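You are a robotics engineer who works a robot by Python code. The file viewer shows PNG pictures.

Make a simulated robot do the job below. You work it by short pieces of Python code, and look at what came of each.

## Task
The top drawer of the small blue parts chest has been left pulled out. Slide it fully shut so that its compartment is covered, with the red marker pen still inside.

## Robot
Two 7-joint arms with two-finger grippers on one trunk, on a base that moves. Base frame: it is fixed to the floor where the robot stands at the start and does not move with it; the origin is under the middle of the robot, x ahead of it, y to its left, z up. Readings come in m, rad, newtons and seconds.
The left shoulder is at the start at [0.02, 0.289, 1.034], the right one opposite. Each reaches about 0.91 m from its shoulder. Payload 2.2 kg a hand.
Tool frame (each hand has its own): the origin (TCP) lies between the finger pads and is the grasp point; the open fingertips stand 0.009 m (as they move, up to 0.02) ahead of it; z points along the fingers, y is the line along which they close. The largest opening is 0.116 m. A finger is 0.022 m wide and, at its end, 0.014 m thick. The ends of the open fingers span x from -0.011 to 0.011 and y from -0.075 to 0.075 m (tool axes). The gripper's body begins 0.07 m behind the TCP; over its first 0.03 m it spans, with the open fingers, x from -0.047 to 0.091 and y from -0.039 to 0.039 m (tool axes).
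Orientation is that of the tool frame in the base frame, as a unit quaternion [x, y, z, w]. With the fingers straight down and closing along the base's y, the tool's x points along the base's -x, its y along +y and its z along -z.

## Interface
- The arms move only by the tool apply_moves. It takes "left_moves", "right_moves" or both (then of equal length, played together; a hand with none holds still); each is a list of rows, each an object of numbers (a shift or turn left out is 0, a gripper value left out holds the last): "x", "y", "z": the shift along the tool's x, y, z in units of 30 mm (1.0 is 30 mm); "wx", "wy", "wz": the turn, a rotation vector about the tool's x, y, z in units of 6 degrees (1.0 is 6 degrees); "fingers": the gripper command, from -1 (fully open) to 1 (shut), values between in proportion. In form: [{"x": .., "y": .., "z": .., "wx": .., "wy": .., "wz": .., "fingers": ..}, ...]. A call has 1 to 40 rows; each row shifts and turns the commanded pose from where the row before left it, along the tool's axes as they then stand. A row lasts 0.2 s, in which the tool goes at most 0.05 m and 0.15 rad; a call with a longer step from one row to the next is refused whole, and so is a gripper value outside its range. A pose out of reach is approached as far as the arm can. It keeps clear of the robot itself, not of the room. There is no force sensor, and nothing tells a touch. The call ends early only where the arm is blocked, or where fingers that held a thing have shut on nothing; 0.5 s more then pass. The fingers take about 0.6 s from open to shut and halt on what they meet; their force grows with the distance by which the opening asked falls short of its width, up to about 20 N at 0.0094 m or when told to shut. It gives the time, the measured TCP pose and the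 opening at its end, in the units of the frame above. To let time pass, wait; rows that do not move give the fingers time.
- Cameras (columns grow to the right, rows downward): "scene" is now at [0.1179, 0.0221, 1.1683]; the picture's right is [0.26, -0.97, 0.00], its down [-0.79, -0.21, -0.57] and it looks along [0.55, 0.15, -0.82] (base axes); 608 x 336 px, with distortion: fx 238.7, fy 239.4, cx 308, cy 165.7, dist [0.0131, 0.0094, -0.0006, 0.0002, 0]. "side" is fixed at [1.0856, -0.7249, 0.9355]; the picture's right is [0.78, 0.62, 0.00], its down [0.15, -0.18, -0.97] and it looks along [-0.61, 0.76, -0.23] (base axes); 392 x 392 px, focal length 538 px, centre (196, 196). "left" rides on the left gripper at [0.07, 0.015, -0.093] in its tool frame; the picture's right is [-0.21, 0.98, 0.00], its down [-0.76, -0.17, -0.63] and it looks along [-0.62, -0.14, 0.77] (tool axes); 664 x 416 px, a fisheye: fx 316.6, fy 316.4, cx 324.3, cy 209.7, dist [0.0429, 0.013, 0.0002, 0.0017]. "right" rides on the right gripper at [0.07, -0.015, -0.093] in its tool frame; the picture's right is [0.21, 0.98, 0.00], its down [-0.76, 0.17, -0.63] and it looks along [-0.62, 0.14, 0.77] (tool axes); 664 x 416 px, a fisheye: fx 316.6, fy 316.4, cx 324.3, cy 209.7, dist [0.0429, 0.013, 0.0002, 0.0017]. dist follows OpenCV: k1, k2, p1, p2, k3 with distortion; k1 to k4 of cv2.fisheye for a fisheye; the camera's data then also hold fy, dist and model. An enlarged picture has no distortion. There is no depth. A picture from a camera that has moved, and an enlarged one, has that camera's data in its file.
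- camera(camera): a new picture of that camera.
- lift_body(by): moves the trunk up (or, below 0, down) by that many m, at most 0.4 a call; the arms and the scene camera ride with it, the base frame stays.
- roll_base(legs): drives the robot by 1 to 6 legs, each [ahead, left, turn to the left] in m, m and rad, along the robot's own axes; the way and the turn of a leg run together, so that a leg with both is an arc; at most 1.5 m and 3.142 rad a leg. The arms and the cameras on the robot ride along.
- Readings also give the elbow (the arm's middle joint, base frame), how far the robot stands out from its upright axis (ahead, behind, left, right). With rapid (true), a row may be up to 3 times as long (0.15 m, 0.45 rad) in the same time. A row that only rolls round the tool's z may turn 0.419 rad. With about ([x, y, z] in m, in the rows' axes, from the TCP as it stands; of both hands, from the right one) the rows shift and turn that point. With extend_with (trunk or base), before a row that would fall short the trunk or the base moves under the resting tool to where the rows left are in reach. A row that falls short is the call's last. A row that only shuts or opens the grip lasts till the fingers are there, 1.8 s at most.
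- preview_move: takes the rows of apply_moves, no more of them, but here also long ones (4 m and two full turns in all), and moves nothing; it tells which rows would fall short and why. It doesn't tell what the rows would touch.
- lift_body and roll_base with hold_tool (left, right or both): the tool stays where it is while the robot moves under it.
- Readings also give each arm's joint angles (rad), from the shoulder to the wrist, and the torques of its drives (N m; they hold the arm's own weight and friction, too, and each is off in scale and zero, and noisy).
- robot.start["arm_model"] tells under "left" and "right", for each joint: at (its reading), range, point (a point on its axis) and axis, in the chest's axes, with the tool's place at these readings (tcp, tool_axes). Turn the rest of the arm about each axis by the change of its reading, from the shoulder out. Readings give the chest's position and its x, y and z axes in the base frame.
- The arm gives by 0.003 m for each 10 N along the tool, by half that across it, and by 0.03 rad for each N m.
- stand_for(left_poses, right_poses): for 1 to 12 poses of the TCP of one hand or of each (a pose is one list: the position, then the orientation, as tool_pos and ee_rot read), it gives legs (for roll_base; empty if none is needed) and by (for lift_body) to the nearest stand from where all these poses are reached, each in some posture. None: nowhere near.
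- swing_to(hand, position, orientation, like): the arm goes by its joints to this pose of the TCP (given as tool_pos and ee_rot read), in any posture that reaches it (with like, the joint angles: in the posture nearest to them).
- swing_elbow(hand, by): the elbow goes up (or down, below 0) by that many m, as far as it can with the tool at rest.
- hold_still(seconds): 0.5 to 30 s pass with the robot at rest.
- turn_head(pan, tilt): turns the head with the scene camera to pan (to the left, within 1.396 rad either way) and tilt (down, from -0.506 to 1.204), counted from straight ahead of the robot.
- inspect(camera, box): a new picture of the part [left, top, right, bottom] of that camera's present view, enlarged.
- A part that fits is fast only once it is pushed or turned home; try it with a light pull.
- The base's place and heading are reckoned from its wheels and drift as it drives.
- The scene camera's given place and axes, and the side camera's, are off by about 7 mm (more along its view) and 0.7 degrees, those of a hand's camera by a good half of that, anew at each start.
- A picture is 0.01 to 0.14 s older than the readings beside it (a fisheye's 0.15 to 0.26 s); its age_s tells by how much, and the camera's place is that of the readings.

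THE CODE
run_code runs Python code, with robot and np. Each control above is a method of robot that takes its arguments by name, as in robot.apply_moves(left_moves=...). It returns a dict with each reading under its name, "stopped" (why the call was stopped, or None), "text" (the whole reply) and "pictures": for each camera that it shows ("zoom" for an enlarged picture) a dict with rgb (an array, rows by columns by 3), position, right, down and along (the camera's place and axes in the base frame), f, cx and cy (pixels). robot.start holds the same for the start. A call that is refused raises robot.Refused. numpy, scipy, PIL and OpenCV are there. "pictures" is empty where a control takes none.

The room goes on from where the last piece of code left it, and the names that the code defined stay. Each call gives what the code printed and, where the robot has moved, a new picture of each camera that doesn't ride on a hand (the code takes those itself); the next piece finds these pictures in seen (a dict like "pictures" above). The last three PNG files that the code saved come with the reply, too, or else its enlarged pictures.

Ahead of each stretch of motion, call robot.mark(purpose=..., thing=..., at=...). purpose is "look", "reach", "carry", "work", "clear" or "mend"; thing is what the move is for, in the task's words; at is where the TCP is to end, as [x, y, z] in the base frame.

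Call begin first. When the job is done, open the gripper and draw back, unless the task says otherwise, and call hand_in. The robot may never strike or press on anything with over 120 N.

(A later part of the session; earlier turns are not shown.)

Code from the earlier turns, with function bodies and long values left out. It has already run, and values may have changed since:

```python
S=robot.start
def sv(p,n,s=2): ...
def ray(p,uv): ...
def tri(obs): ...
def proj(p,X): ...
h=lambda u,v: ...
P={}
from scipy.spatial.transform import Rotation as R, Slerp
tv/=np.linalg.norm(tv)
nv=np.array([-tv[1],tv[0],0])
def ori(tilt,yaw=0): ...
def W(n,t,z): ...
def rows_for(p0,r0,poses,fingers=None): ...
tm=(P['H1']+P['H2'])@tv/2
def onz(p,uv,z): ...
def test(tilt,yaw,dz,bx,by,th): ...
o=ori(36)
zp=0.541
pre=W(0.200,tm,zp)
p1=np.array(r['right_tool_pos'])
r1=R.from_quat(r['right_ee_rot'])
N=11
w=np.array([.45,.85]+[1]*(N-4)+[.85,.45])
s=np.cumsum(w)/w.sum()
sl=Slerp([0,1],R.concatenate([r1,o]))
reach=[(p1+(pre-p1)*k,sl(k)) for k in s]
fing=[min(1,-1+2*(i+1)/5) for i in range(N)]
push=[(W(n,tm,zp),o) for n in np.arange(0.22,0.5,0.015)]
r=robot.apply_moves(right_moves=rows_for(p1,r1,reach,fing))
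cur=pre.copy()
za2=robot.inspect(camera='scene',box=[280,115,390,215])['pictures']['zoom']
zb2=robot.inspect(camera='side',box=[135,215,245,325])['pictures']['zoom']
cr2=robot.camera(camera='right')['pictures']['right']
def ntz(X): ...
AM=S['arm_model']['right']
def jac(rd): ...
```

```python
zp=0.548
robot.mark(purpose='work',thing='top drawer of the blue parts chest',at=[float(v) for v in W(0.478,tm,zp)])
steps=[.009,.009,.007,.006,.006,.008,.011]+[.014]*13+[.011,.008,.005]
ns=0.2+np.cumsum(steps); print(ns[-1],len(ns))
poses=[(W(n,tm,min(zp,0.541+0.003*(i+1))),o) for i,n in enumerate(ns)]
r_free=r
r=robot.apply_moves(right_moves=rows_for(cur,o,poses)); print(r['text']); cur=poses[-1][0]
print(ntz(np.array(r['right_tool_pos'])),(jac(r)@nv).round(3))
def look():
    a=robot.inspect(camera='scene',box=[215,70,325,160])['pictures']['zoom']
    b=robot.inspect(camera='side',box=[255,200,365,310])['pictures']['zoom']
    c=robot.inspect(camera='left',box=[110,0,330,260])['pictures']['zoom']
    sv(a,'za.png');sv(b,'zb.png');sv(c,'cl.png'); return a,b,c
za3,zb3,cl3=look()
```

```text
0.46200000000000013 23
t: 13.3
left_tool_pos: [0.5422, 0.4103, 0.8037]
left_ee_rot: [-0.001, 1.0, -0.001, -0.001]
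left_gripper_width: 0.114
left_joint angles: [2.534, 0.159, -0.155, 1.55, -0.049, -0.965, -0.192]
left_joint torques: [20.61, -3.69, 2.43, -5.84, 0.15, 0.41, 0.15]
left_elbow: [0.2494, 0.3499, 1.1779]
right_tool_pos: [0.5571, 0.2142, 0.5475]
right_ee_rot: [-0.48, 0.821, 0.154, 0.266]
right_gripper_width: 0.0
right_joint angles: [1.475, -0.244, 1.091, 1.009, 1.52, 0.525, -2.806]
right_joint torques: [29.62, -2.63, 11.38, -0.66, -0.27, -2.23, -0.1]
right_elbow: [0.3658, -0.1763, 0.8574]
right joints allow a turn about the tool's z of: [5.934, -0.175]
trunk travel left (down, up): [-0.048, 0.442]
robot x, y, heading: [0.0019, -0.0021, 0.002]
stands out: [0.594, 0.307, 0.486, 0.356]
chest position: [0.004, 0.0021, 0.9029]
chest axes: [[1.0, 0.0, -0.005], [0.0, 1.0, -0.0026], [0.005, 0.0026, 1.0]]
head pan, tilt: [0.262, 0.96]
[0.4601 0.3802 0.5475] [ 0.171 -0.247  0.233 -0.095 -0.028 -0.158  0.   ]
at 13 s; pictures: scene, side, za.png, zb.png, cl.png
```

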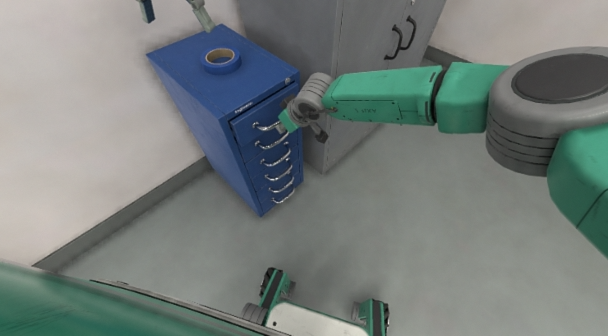

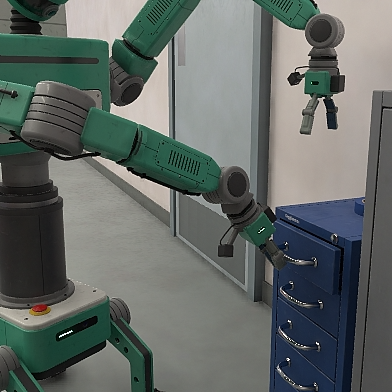

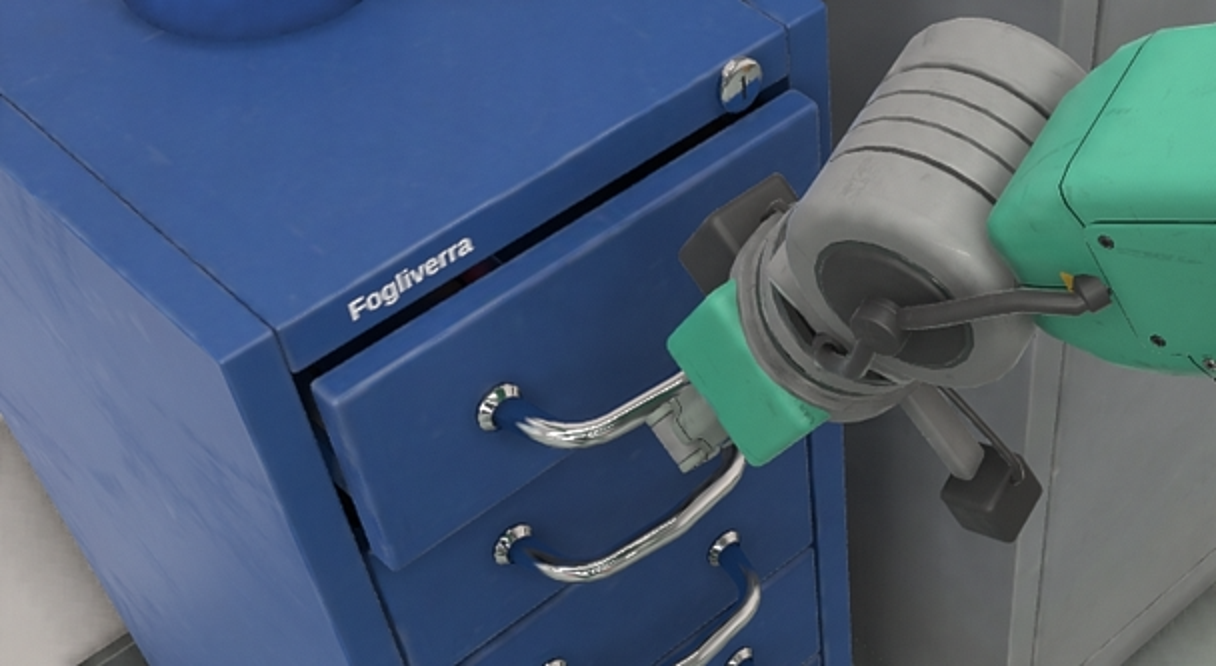

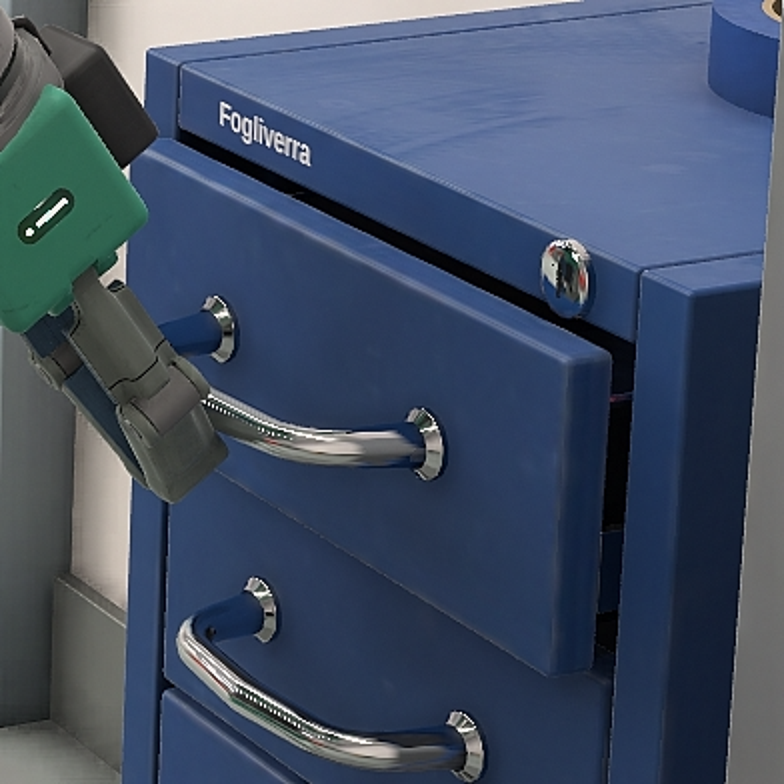

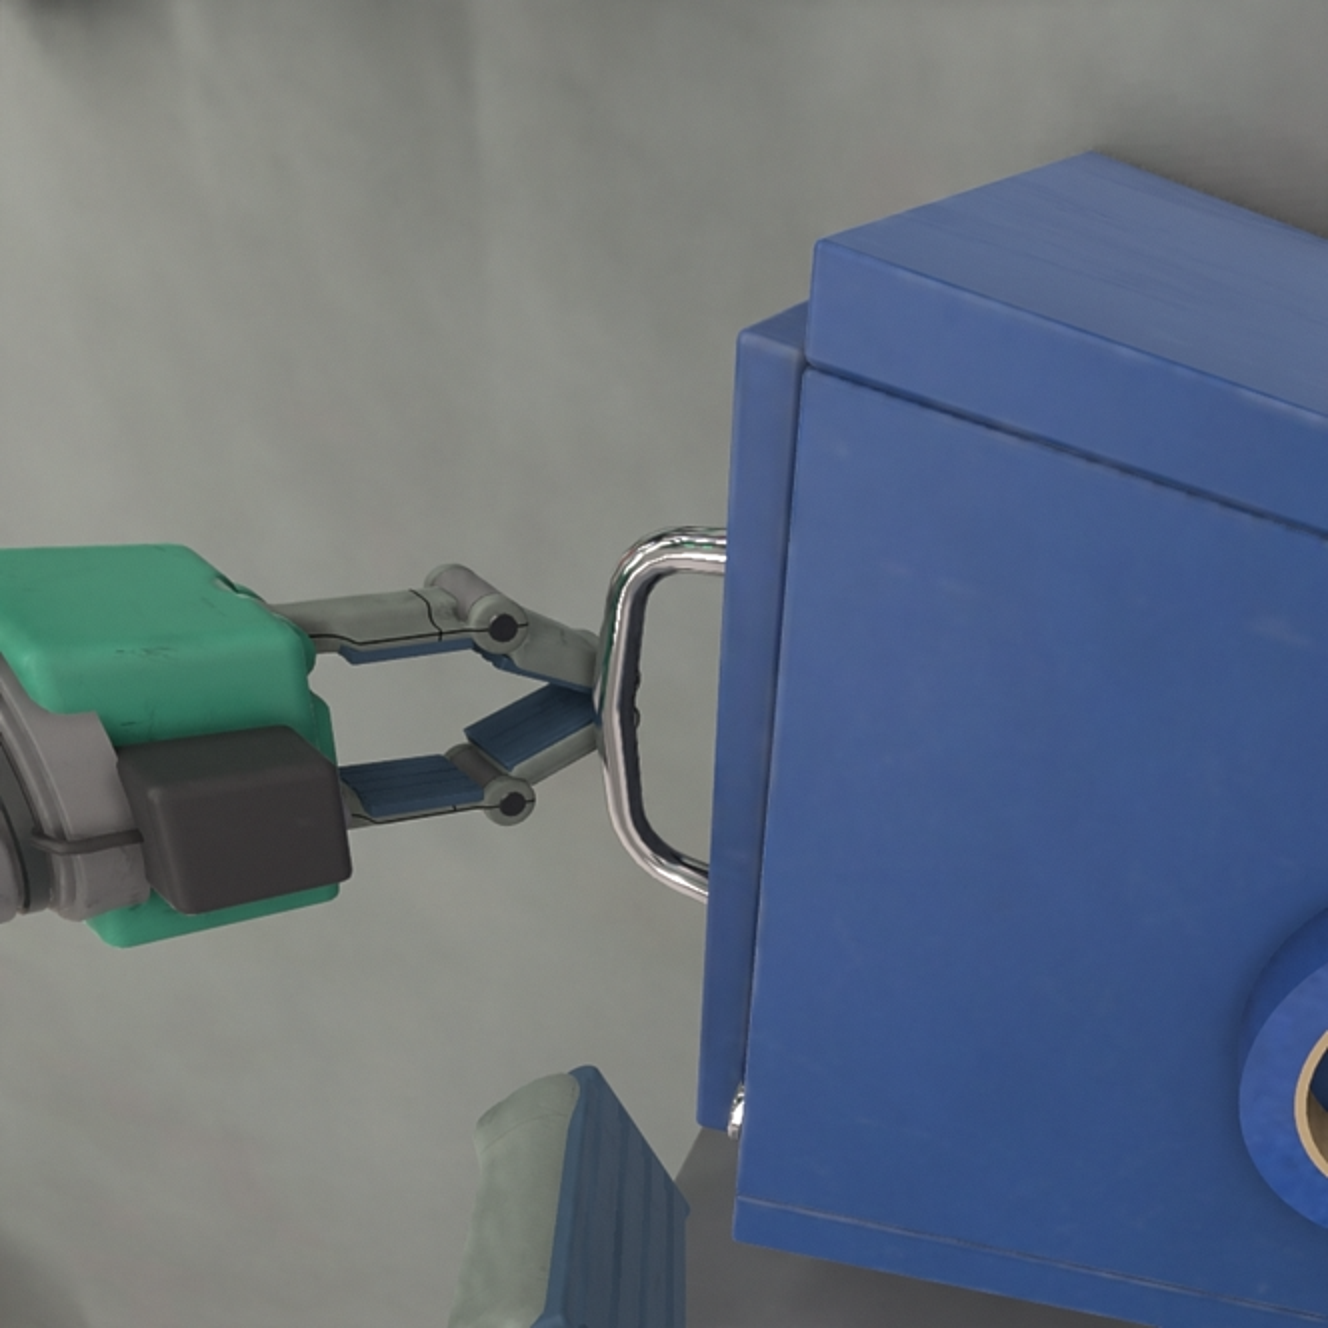

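```python
def ont(p,uv,t):
    o_,d=ray(p,uv); return o_+d*(t-o_@tv)/(d@tv)
for n,ob in dict(
 H1=[(za3,h(498,407)),(zb3,h(222,328))],H1low=[(za3,h(513,544)),(zb3,h(261,609))],
 A=[(za3,h(337,403)),(cl3,h(738,334))],B=[(za3,h(817,106)),(zb3,h(568,361))],
 C1=[(za3,h(221,361)),(zb3,h(147,49)),(cl3,h(816,241))],C2=[(za3,h(826,6)),(zb3,h(690,294)),(cl3,h(733,1239))]).items():
    X,e=tri(ob);print(n,ntz(X),e)
print(ntz(ont(zb3,h(428,444),0.437)),ntz(ont(zb3,h(466,747),0.437)))
print(ntz(ont(zb3,h(553,676),0.496)),ntz(ont(zb3,h(611,682),0.496)))
print(robot.preview_move(right_moves=rows_for(cur,o,[(W(n,tm,zp),o) for n in (.468,.474,.479,.483,.486,.49)]))['text'])
```

```text
H1 [0.5112 0.3263 0.5514] [0.0023, 0.0023]
H1low [0.5296 0.3271 0.4554] [0.0024, 0.0024]
A [0.5177 0.2704 0.5934] [0.001, 0.001]
B [0.5125 0.4963 0.595 ] [0.0014, 0.0014]
C1 [0.5341 0.2437 0.6178] [0.0019, 0.0053, 0.0043]
C2 [0.5344 0.5216 0.6183] [0.001, 0.0038, 0.004]
[0.5099 0.437  0.5501] [0.5289 0.437  0.4538]
[0.5133 0.496  0.5029] [0.5328 0.496  0.4979]
every row is in reach
at 13 s; pictures: scene, side
```

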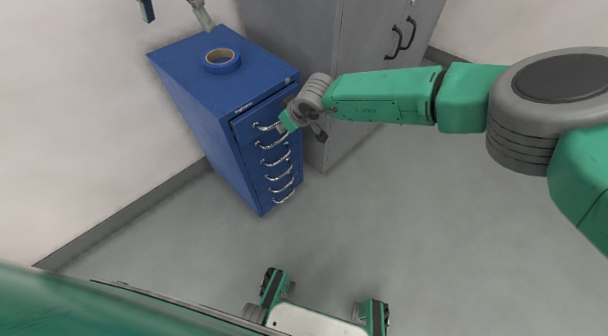

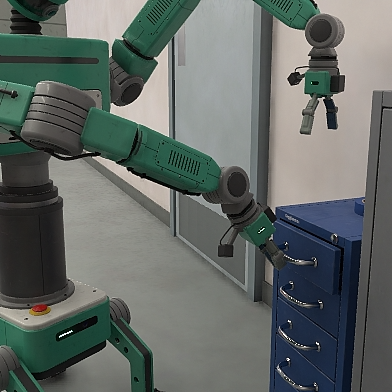

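```python
robot.mark(purpose='work',thing='top drawer of the blue parts chest',at=[float(v) for v in W(0.483,tm,zp)])
poses=[(W(n,tm,zp),o) for n in (.467,.473,.478,.481,.483)]
r=robot.apply_moves(right_moves=rows_for(cur,o,poses)); print(r['text']); cur=poses[-1][0]
print(ntz(np.array(r['right_tool_pos'])),(jac(r)@nv).round(3))
za4,zb4,cl4=look()
```

```text
t: 14.6
left_tool_pos: [0.5429, 0.4088, 0.8029]
left_ee_rot: [-0.001, 1.0, -0.001, -0.001]
left_gripper_width: 0.114
left_joint angles: [2.534, 0.159, -0.155, 1.55, -0.049, -0.965, -0.19]
left_joint torques: [19.97, -4.52, 3.61, -5.68, 0.16, 0.36, 0.18]
left_elbow: [0.2494, 0.3499, 1.1779]
right_tool_pos: [0.5661, 0.2294, 0.5469]
right_ee_rot: [-0.48, 0.821, 0.154, 0.266]
right_gripper_width: 0.0
right_joint angles: [1.431, -0.3, 1.131, 0.876, 1.587, 0.56, -2.93]
right_joint torques: [28.44, -5.59, 10.21, -0.48, -0.26, -2.81, -0.13]
right_elbow: [0.3561, -0.1522, 0.8444]
right joints allow a turn about the tool's z of: [6.109, 0.0]
trunk travel left (down, up): [-0.048, 0.442]
robot x, y, heading: [0.0018, -0.0022, 0.002]
stands out: [0.594, 0.308, 0.486, 0.358]
chest position: [0.0035, 0.0016, 0.9029]
chest axes: [[1.0, -0.0002, -0.0045], [0.0002, 1.0, -0.0021], [0.0045, 0.0021, 1.0]]
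head pan, tilt: [0.262, 0.96]
[0.4778 0.3806 0.5469] [ 0.171 -0.261  0.208 -0.062 -0.019 -0.164  0.   ]
at 15 s; pictures: scene, side, za.png, zb.png, cl.png
```

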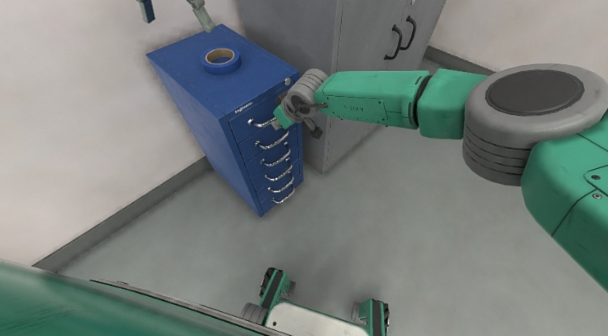

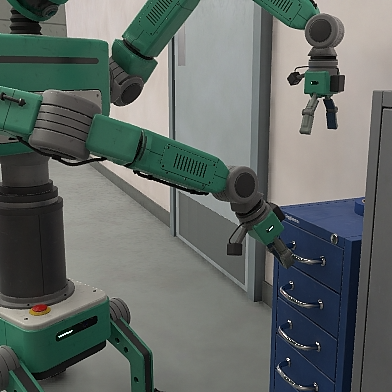

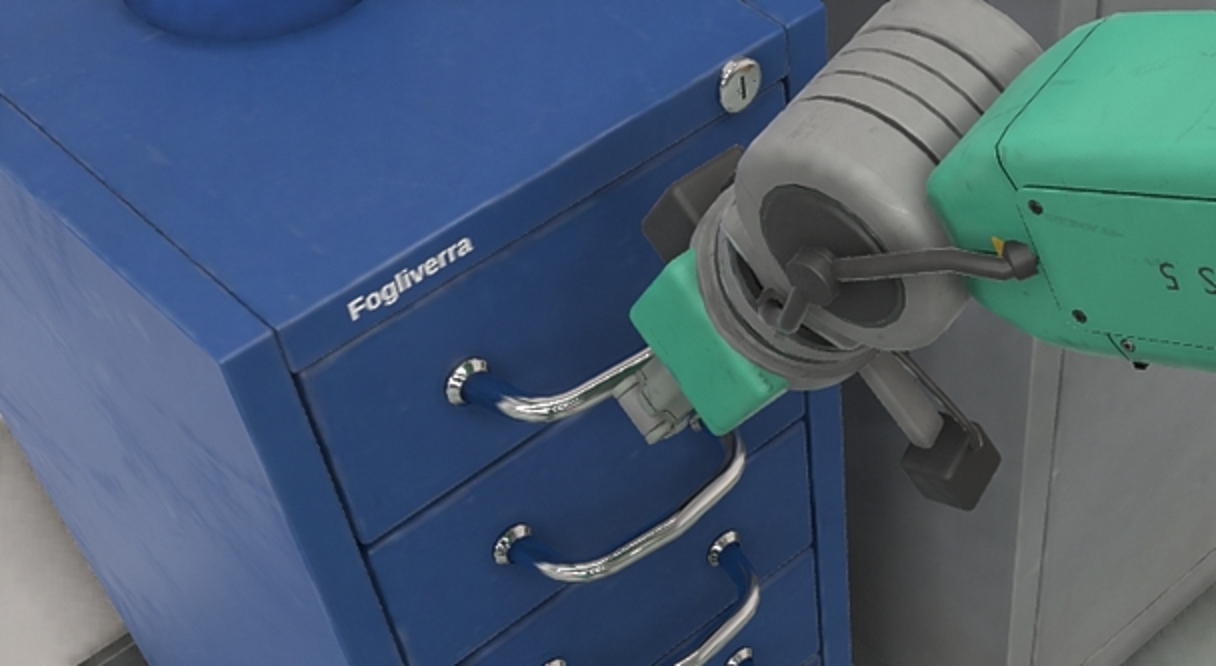

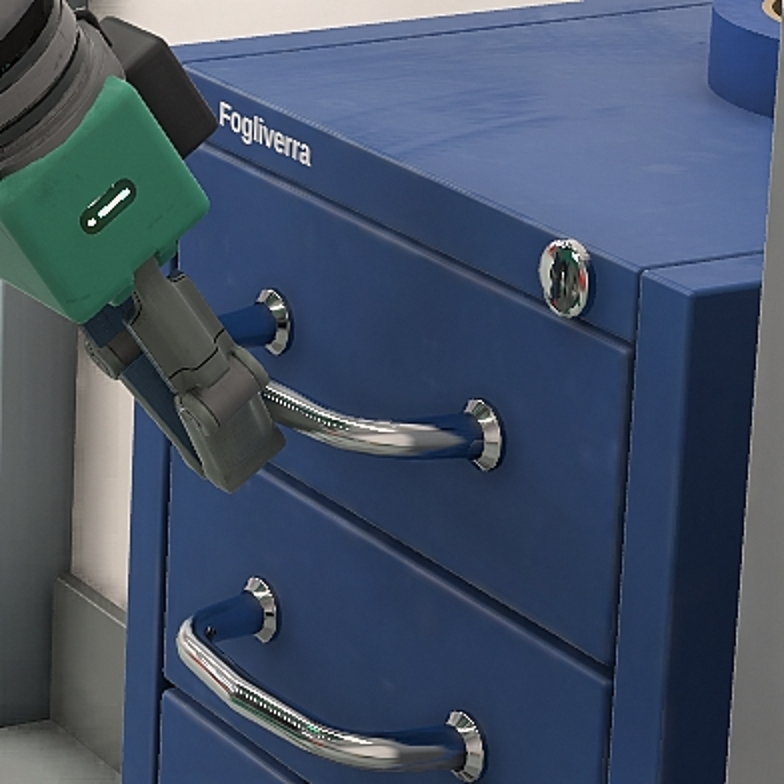

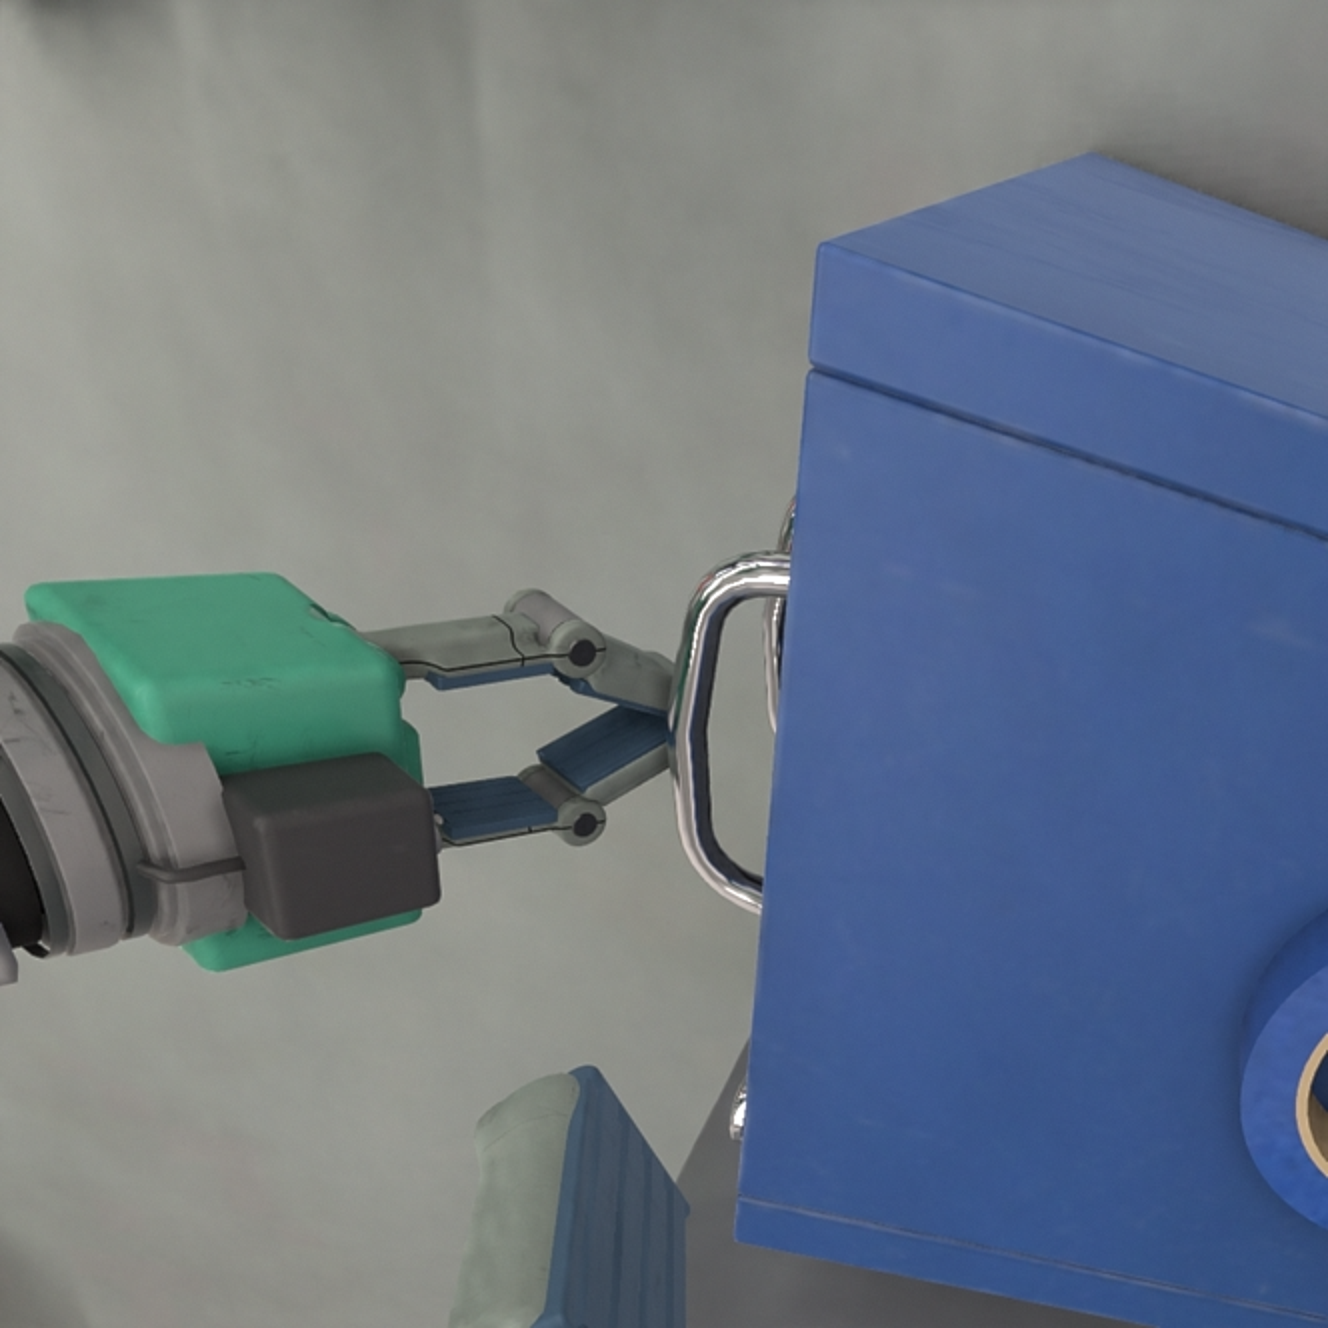

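```python
a_=ont(zb4,h(485,435),0.437)@nv; b_=ont(zb4,h(466,747),0.437)@nv; print(a_,b_)
assert abs(a_-b_)<0.0015
ds=[.008,.024,.046,.07,.094,.112,.12]
poses=[(W(.483-d,tm,zp+0.4*d),o) for d in ds]
robot.mark(purpose='clear',thing='top drawer of the blue parts chest',at=[float(v) for v in poses[-1][0]])
r=robot.apply_moves(right_moves=rows_for(cur,o,poses,[1,1,0,-1,-1,-1,-1])); print(r['text']); cur=poses[-1][0]
za5,zb5,cl5=look()
```

```text
0.5291746476417262 0.5288961701698739
t: 16.4
left_tool_pos: [0.543, 0.4093, 0.8027]
left_ee_rot: [-0.001, 1.0, -0.001, -0.001]
left_gripper_width: 0.114
left_joint angles: [2.534, 0.161, -0.155, 1.548, -0.049, -0.965, -0.192]
left_joint torques: [20.11, -4.16, 2.6, -5.44, 0.15, 0.37, 0.19]
left_elbow: [0.2494, 0.3499, 1.1779]
right_tool_pos: [0.5077, 0.1275, 0.5959]
right_ee_rot: [-0.48, 0.821, 0.155, 0.269]
right_gripper_width: 0.1145
right_joint angles: [1.696, 0.021, 1.035, 1.566, 1.197, 0.51, -2.34]
right_joint torques: [25.62, 0.5, 10.24, -0.4, -0.16, -0.76, -0.18]
right_elbow: [0.3836, -0.2697, 0.932]
right joints allow a turn about the tool's z of: [6.283, -2.967]
trunk travel left (down, up): [-0.048, 0.442]
robot x, y, heading: [0.0019, -0.0021, 0.002]
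stands out: [0.594, 0.308, 0.486, 0.357]
chest position: [0.0036, 0.0016, 0.9029]
chest axes: [[1.0, 0.0, -0.0046], [0.0, 1.0, -0.002], [0.0046, 0.002, 1.0]]
head pan, tilt: [0.262, 0.96]
at 16 s; pictures: scene, side, za.png, zb.png, cl.png
```

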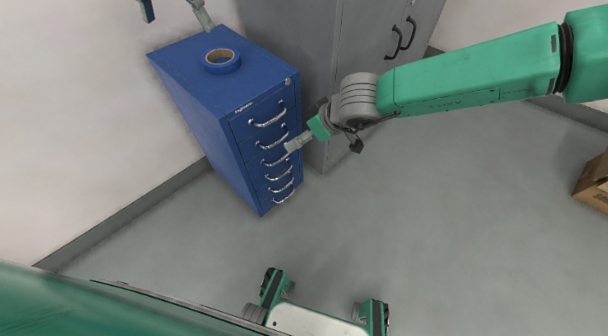

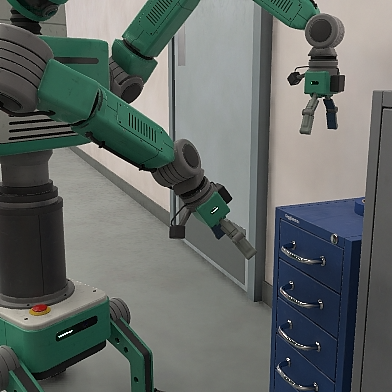

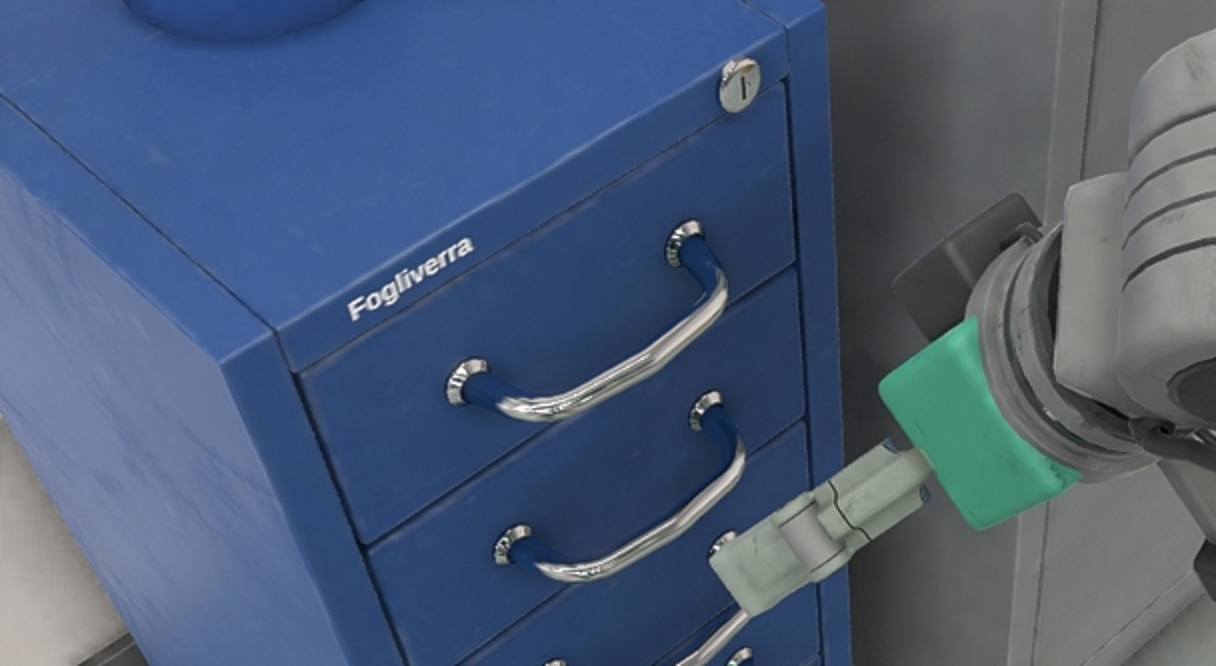

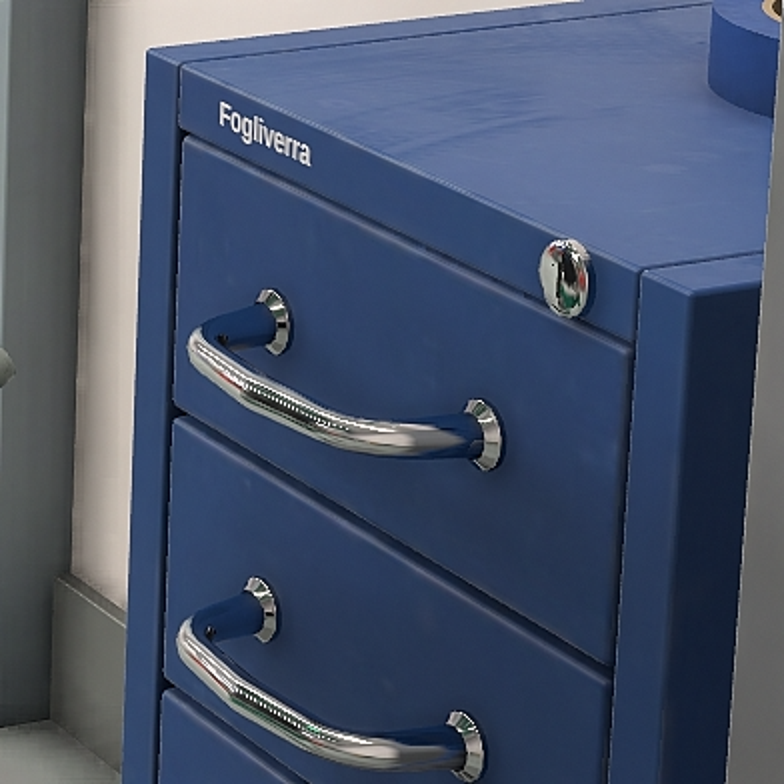

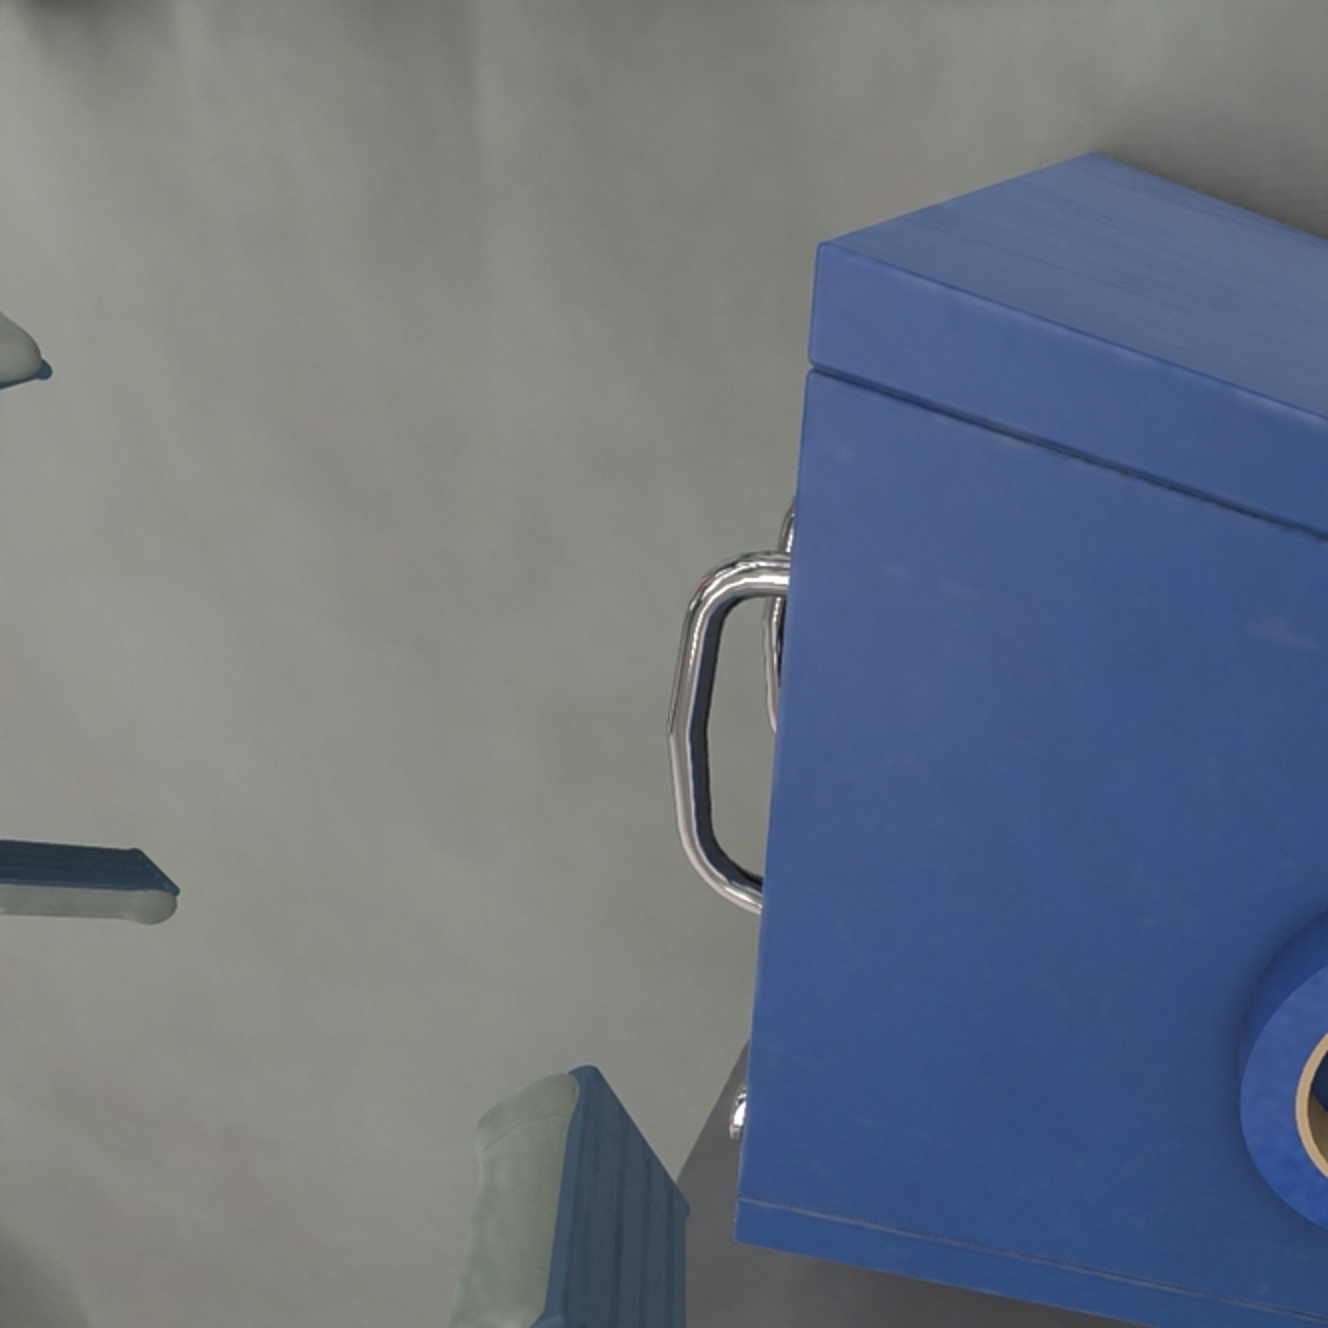

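Request:
hand_in()

```text
Handed in.
```

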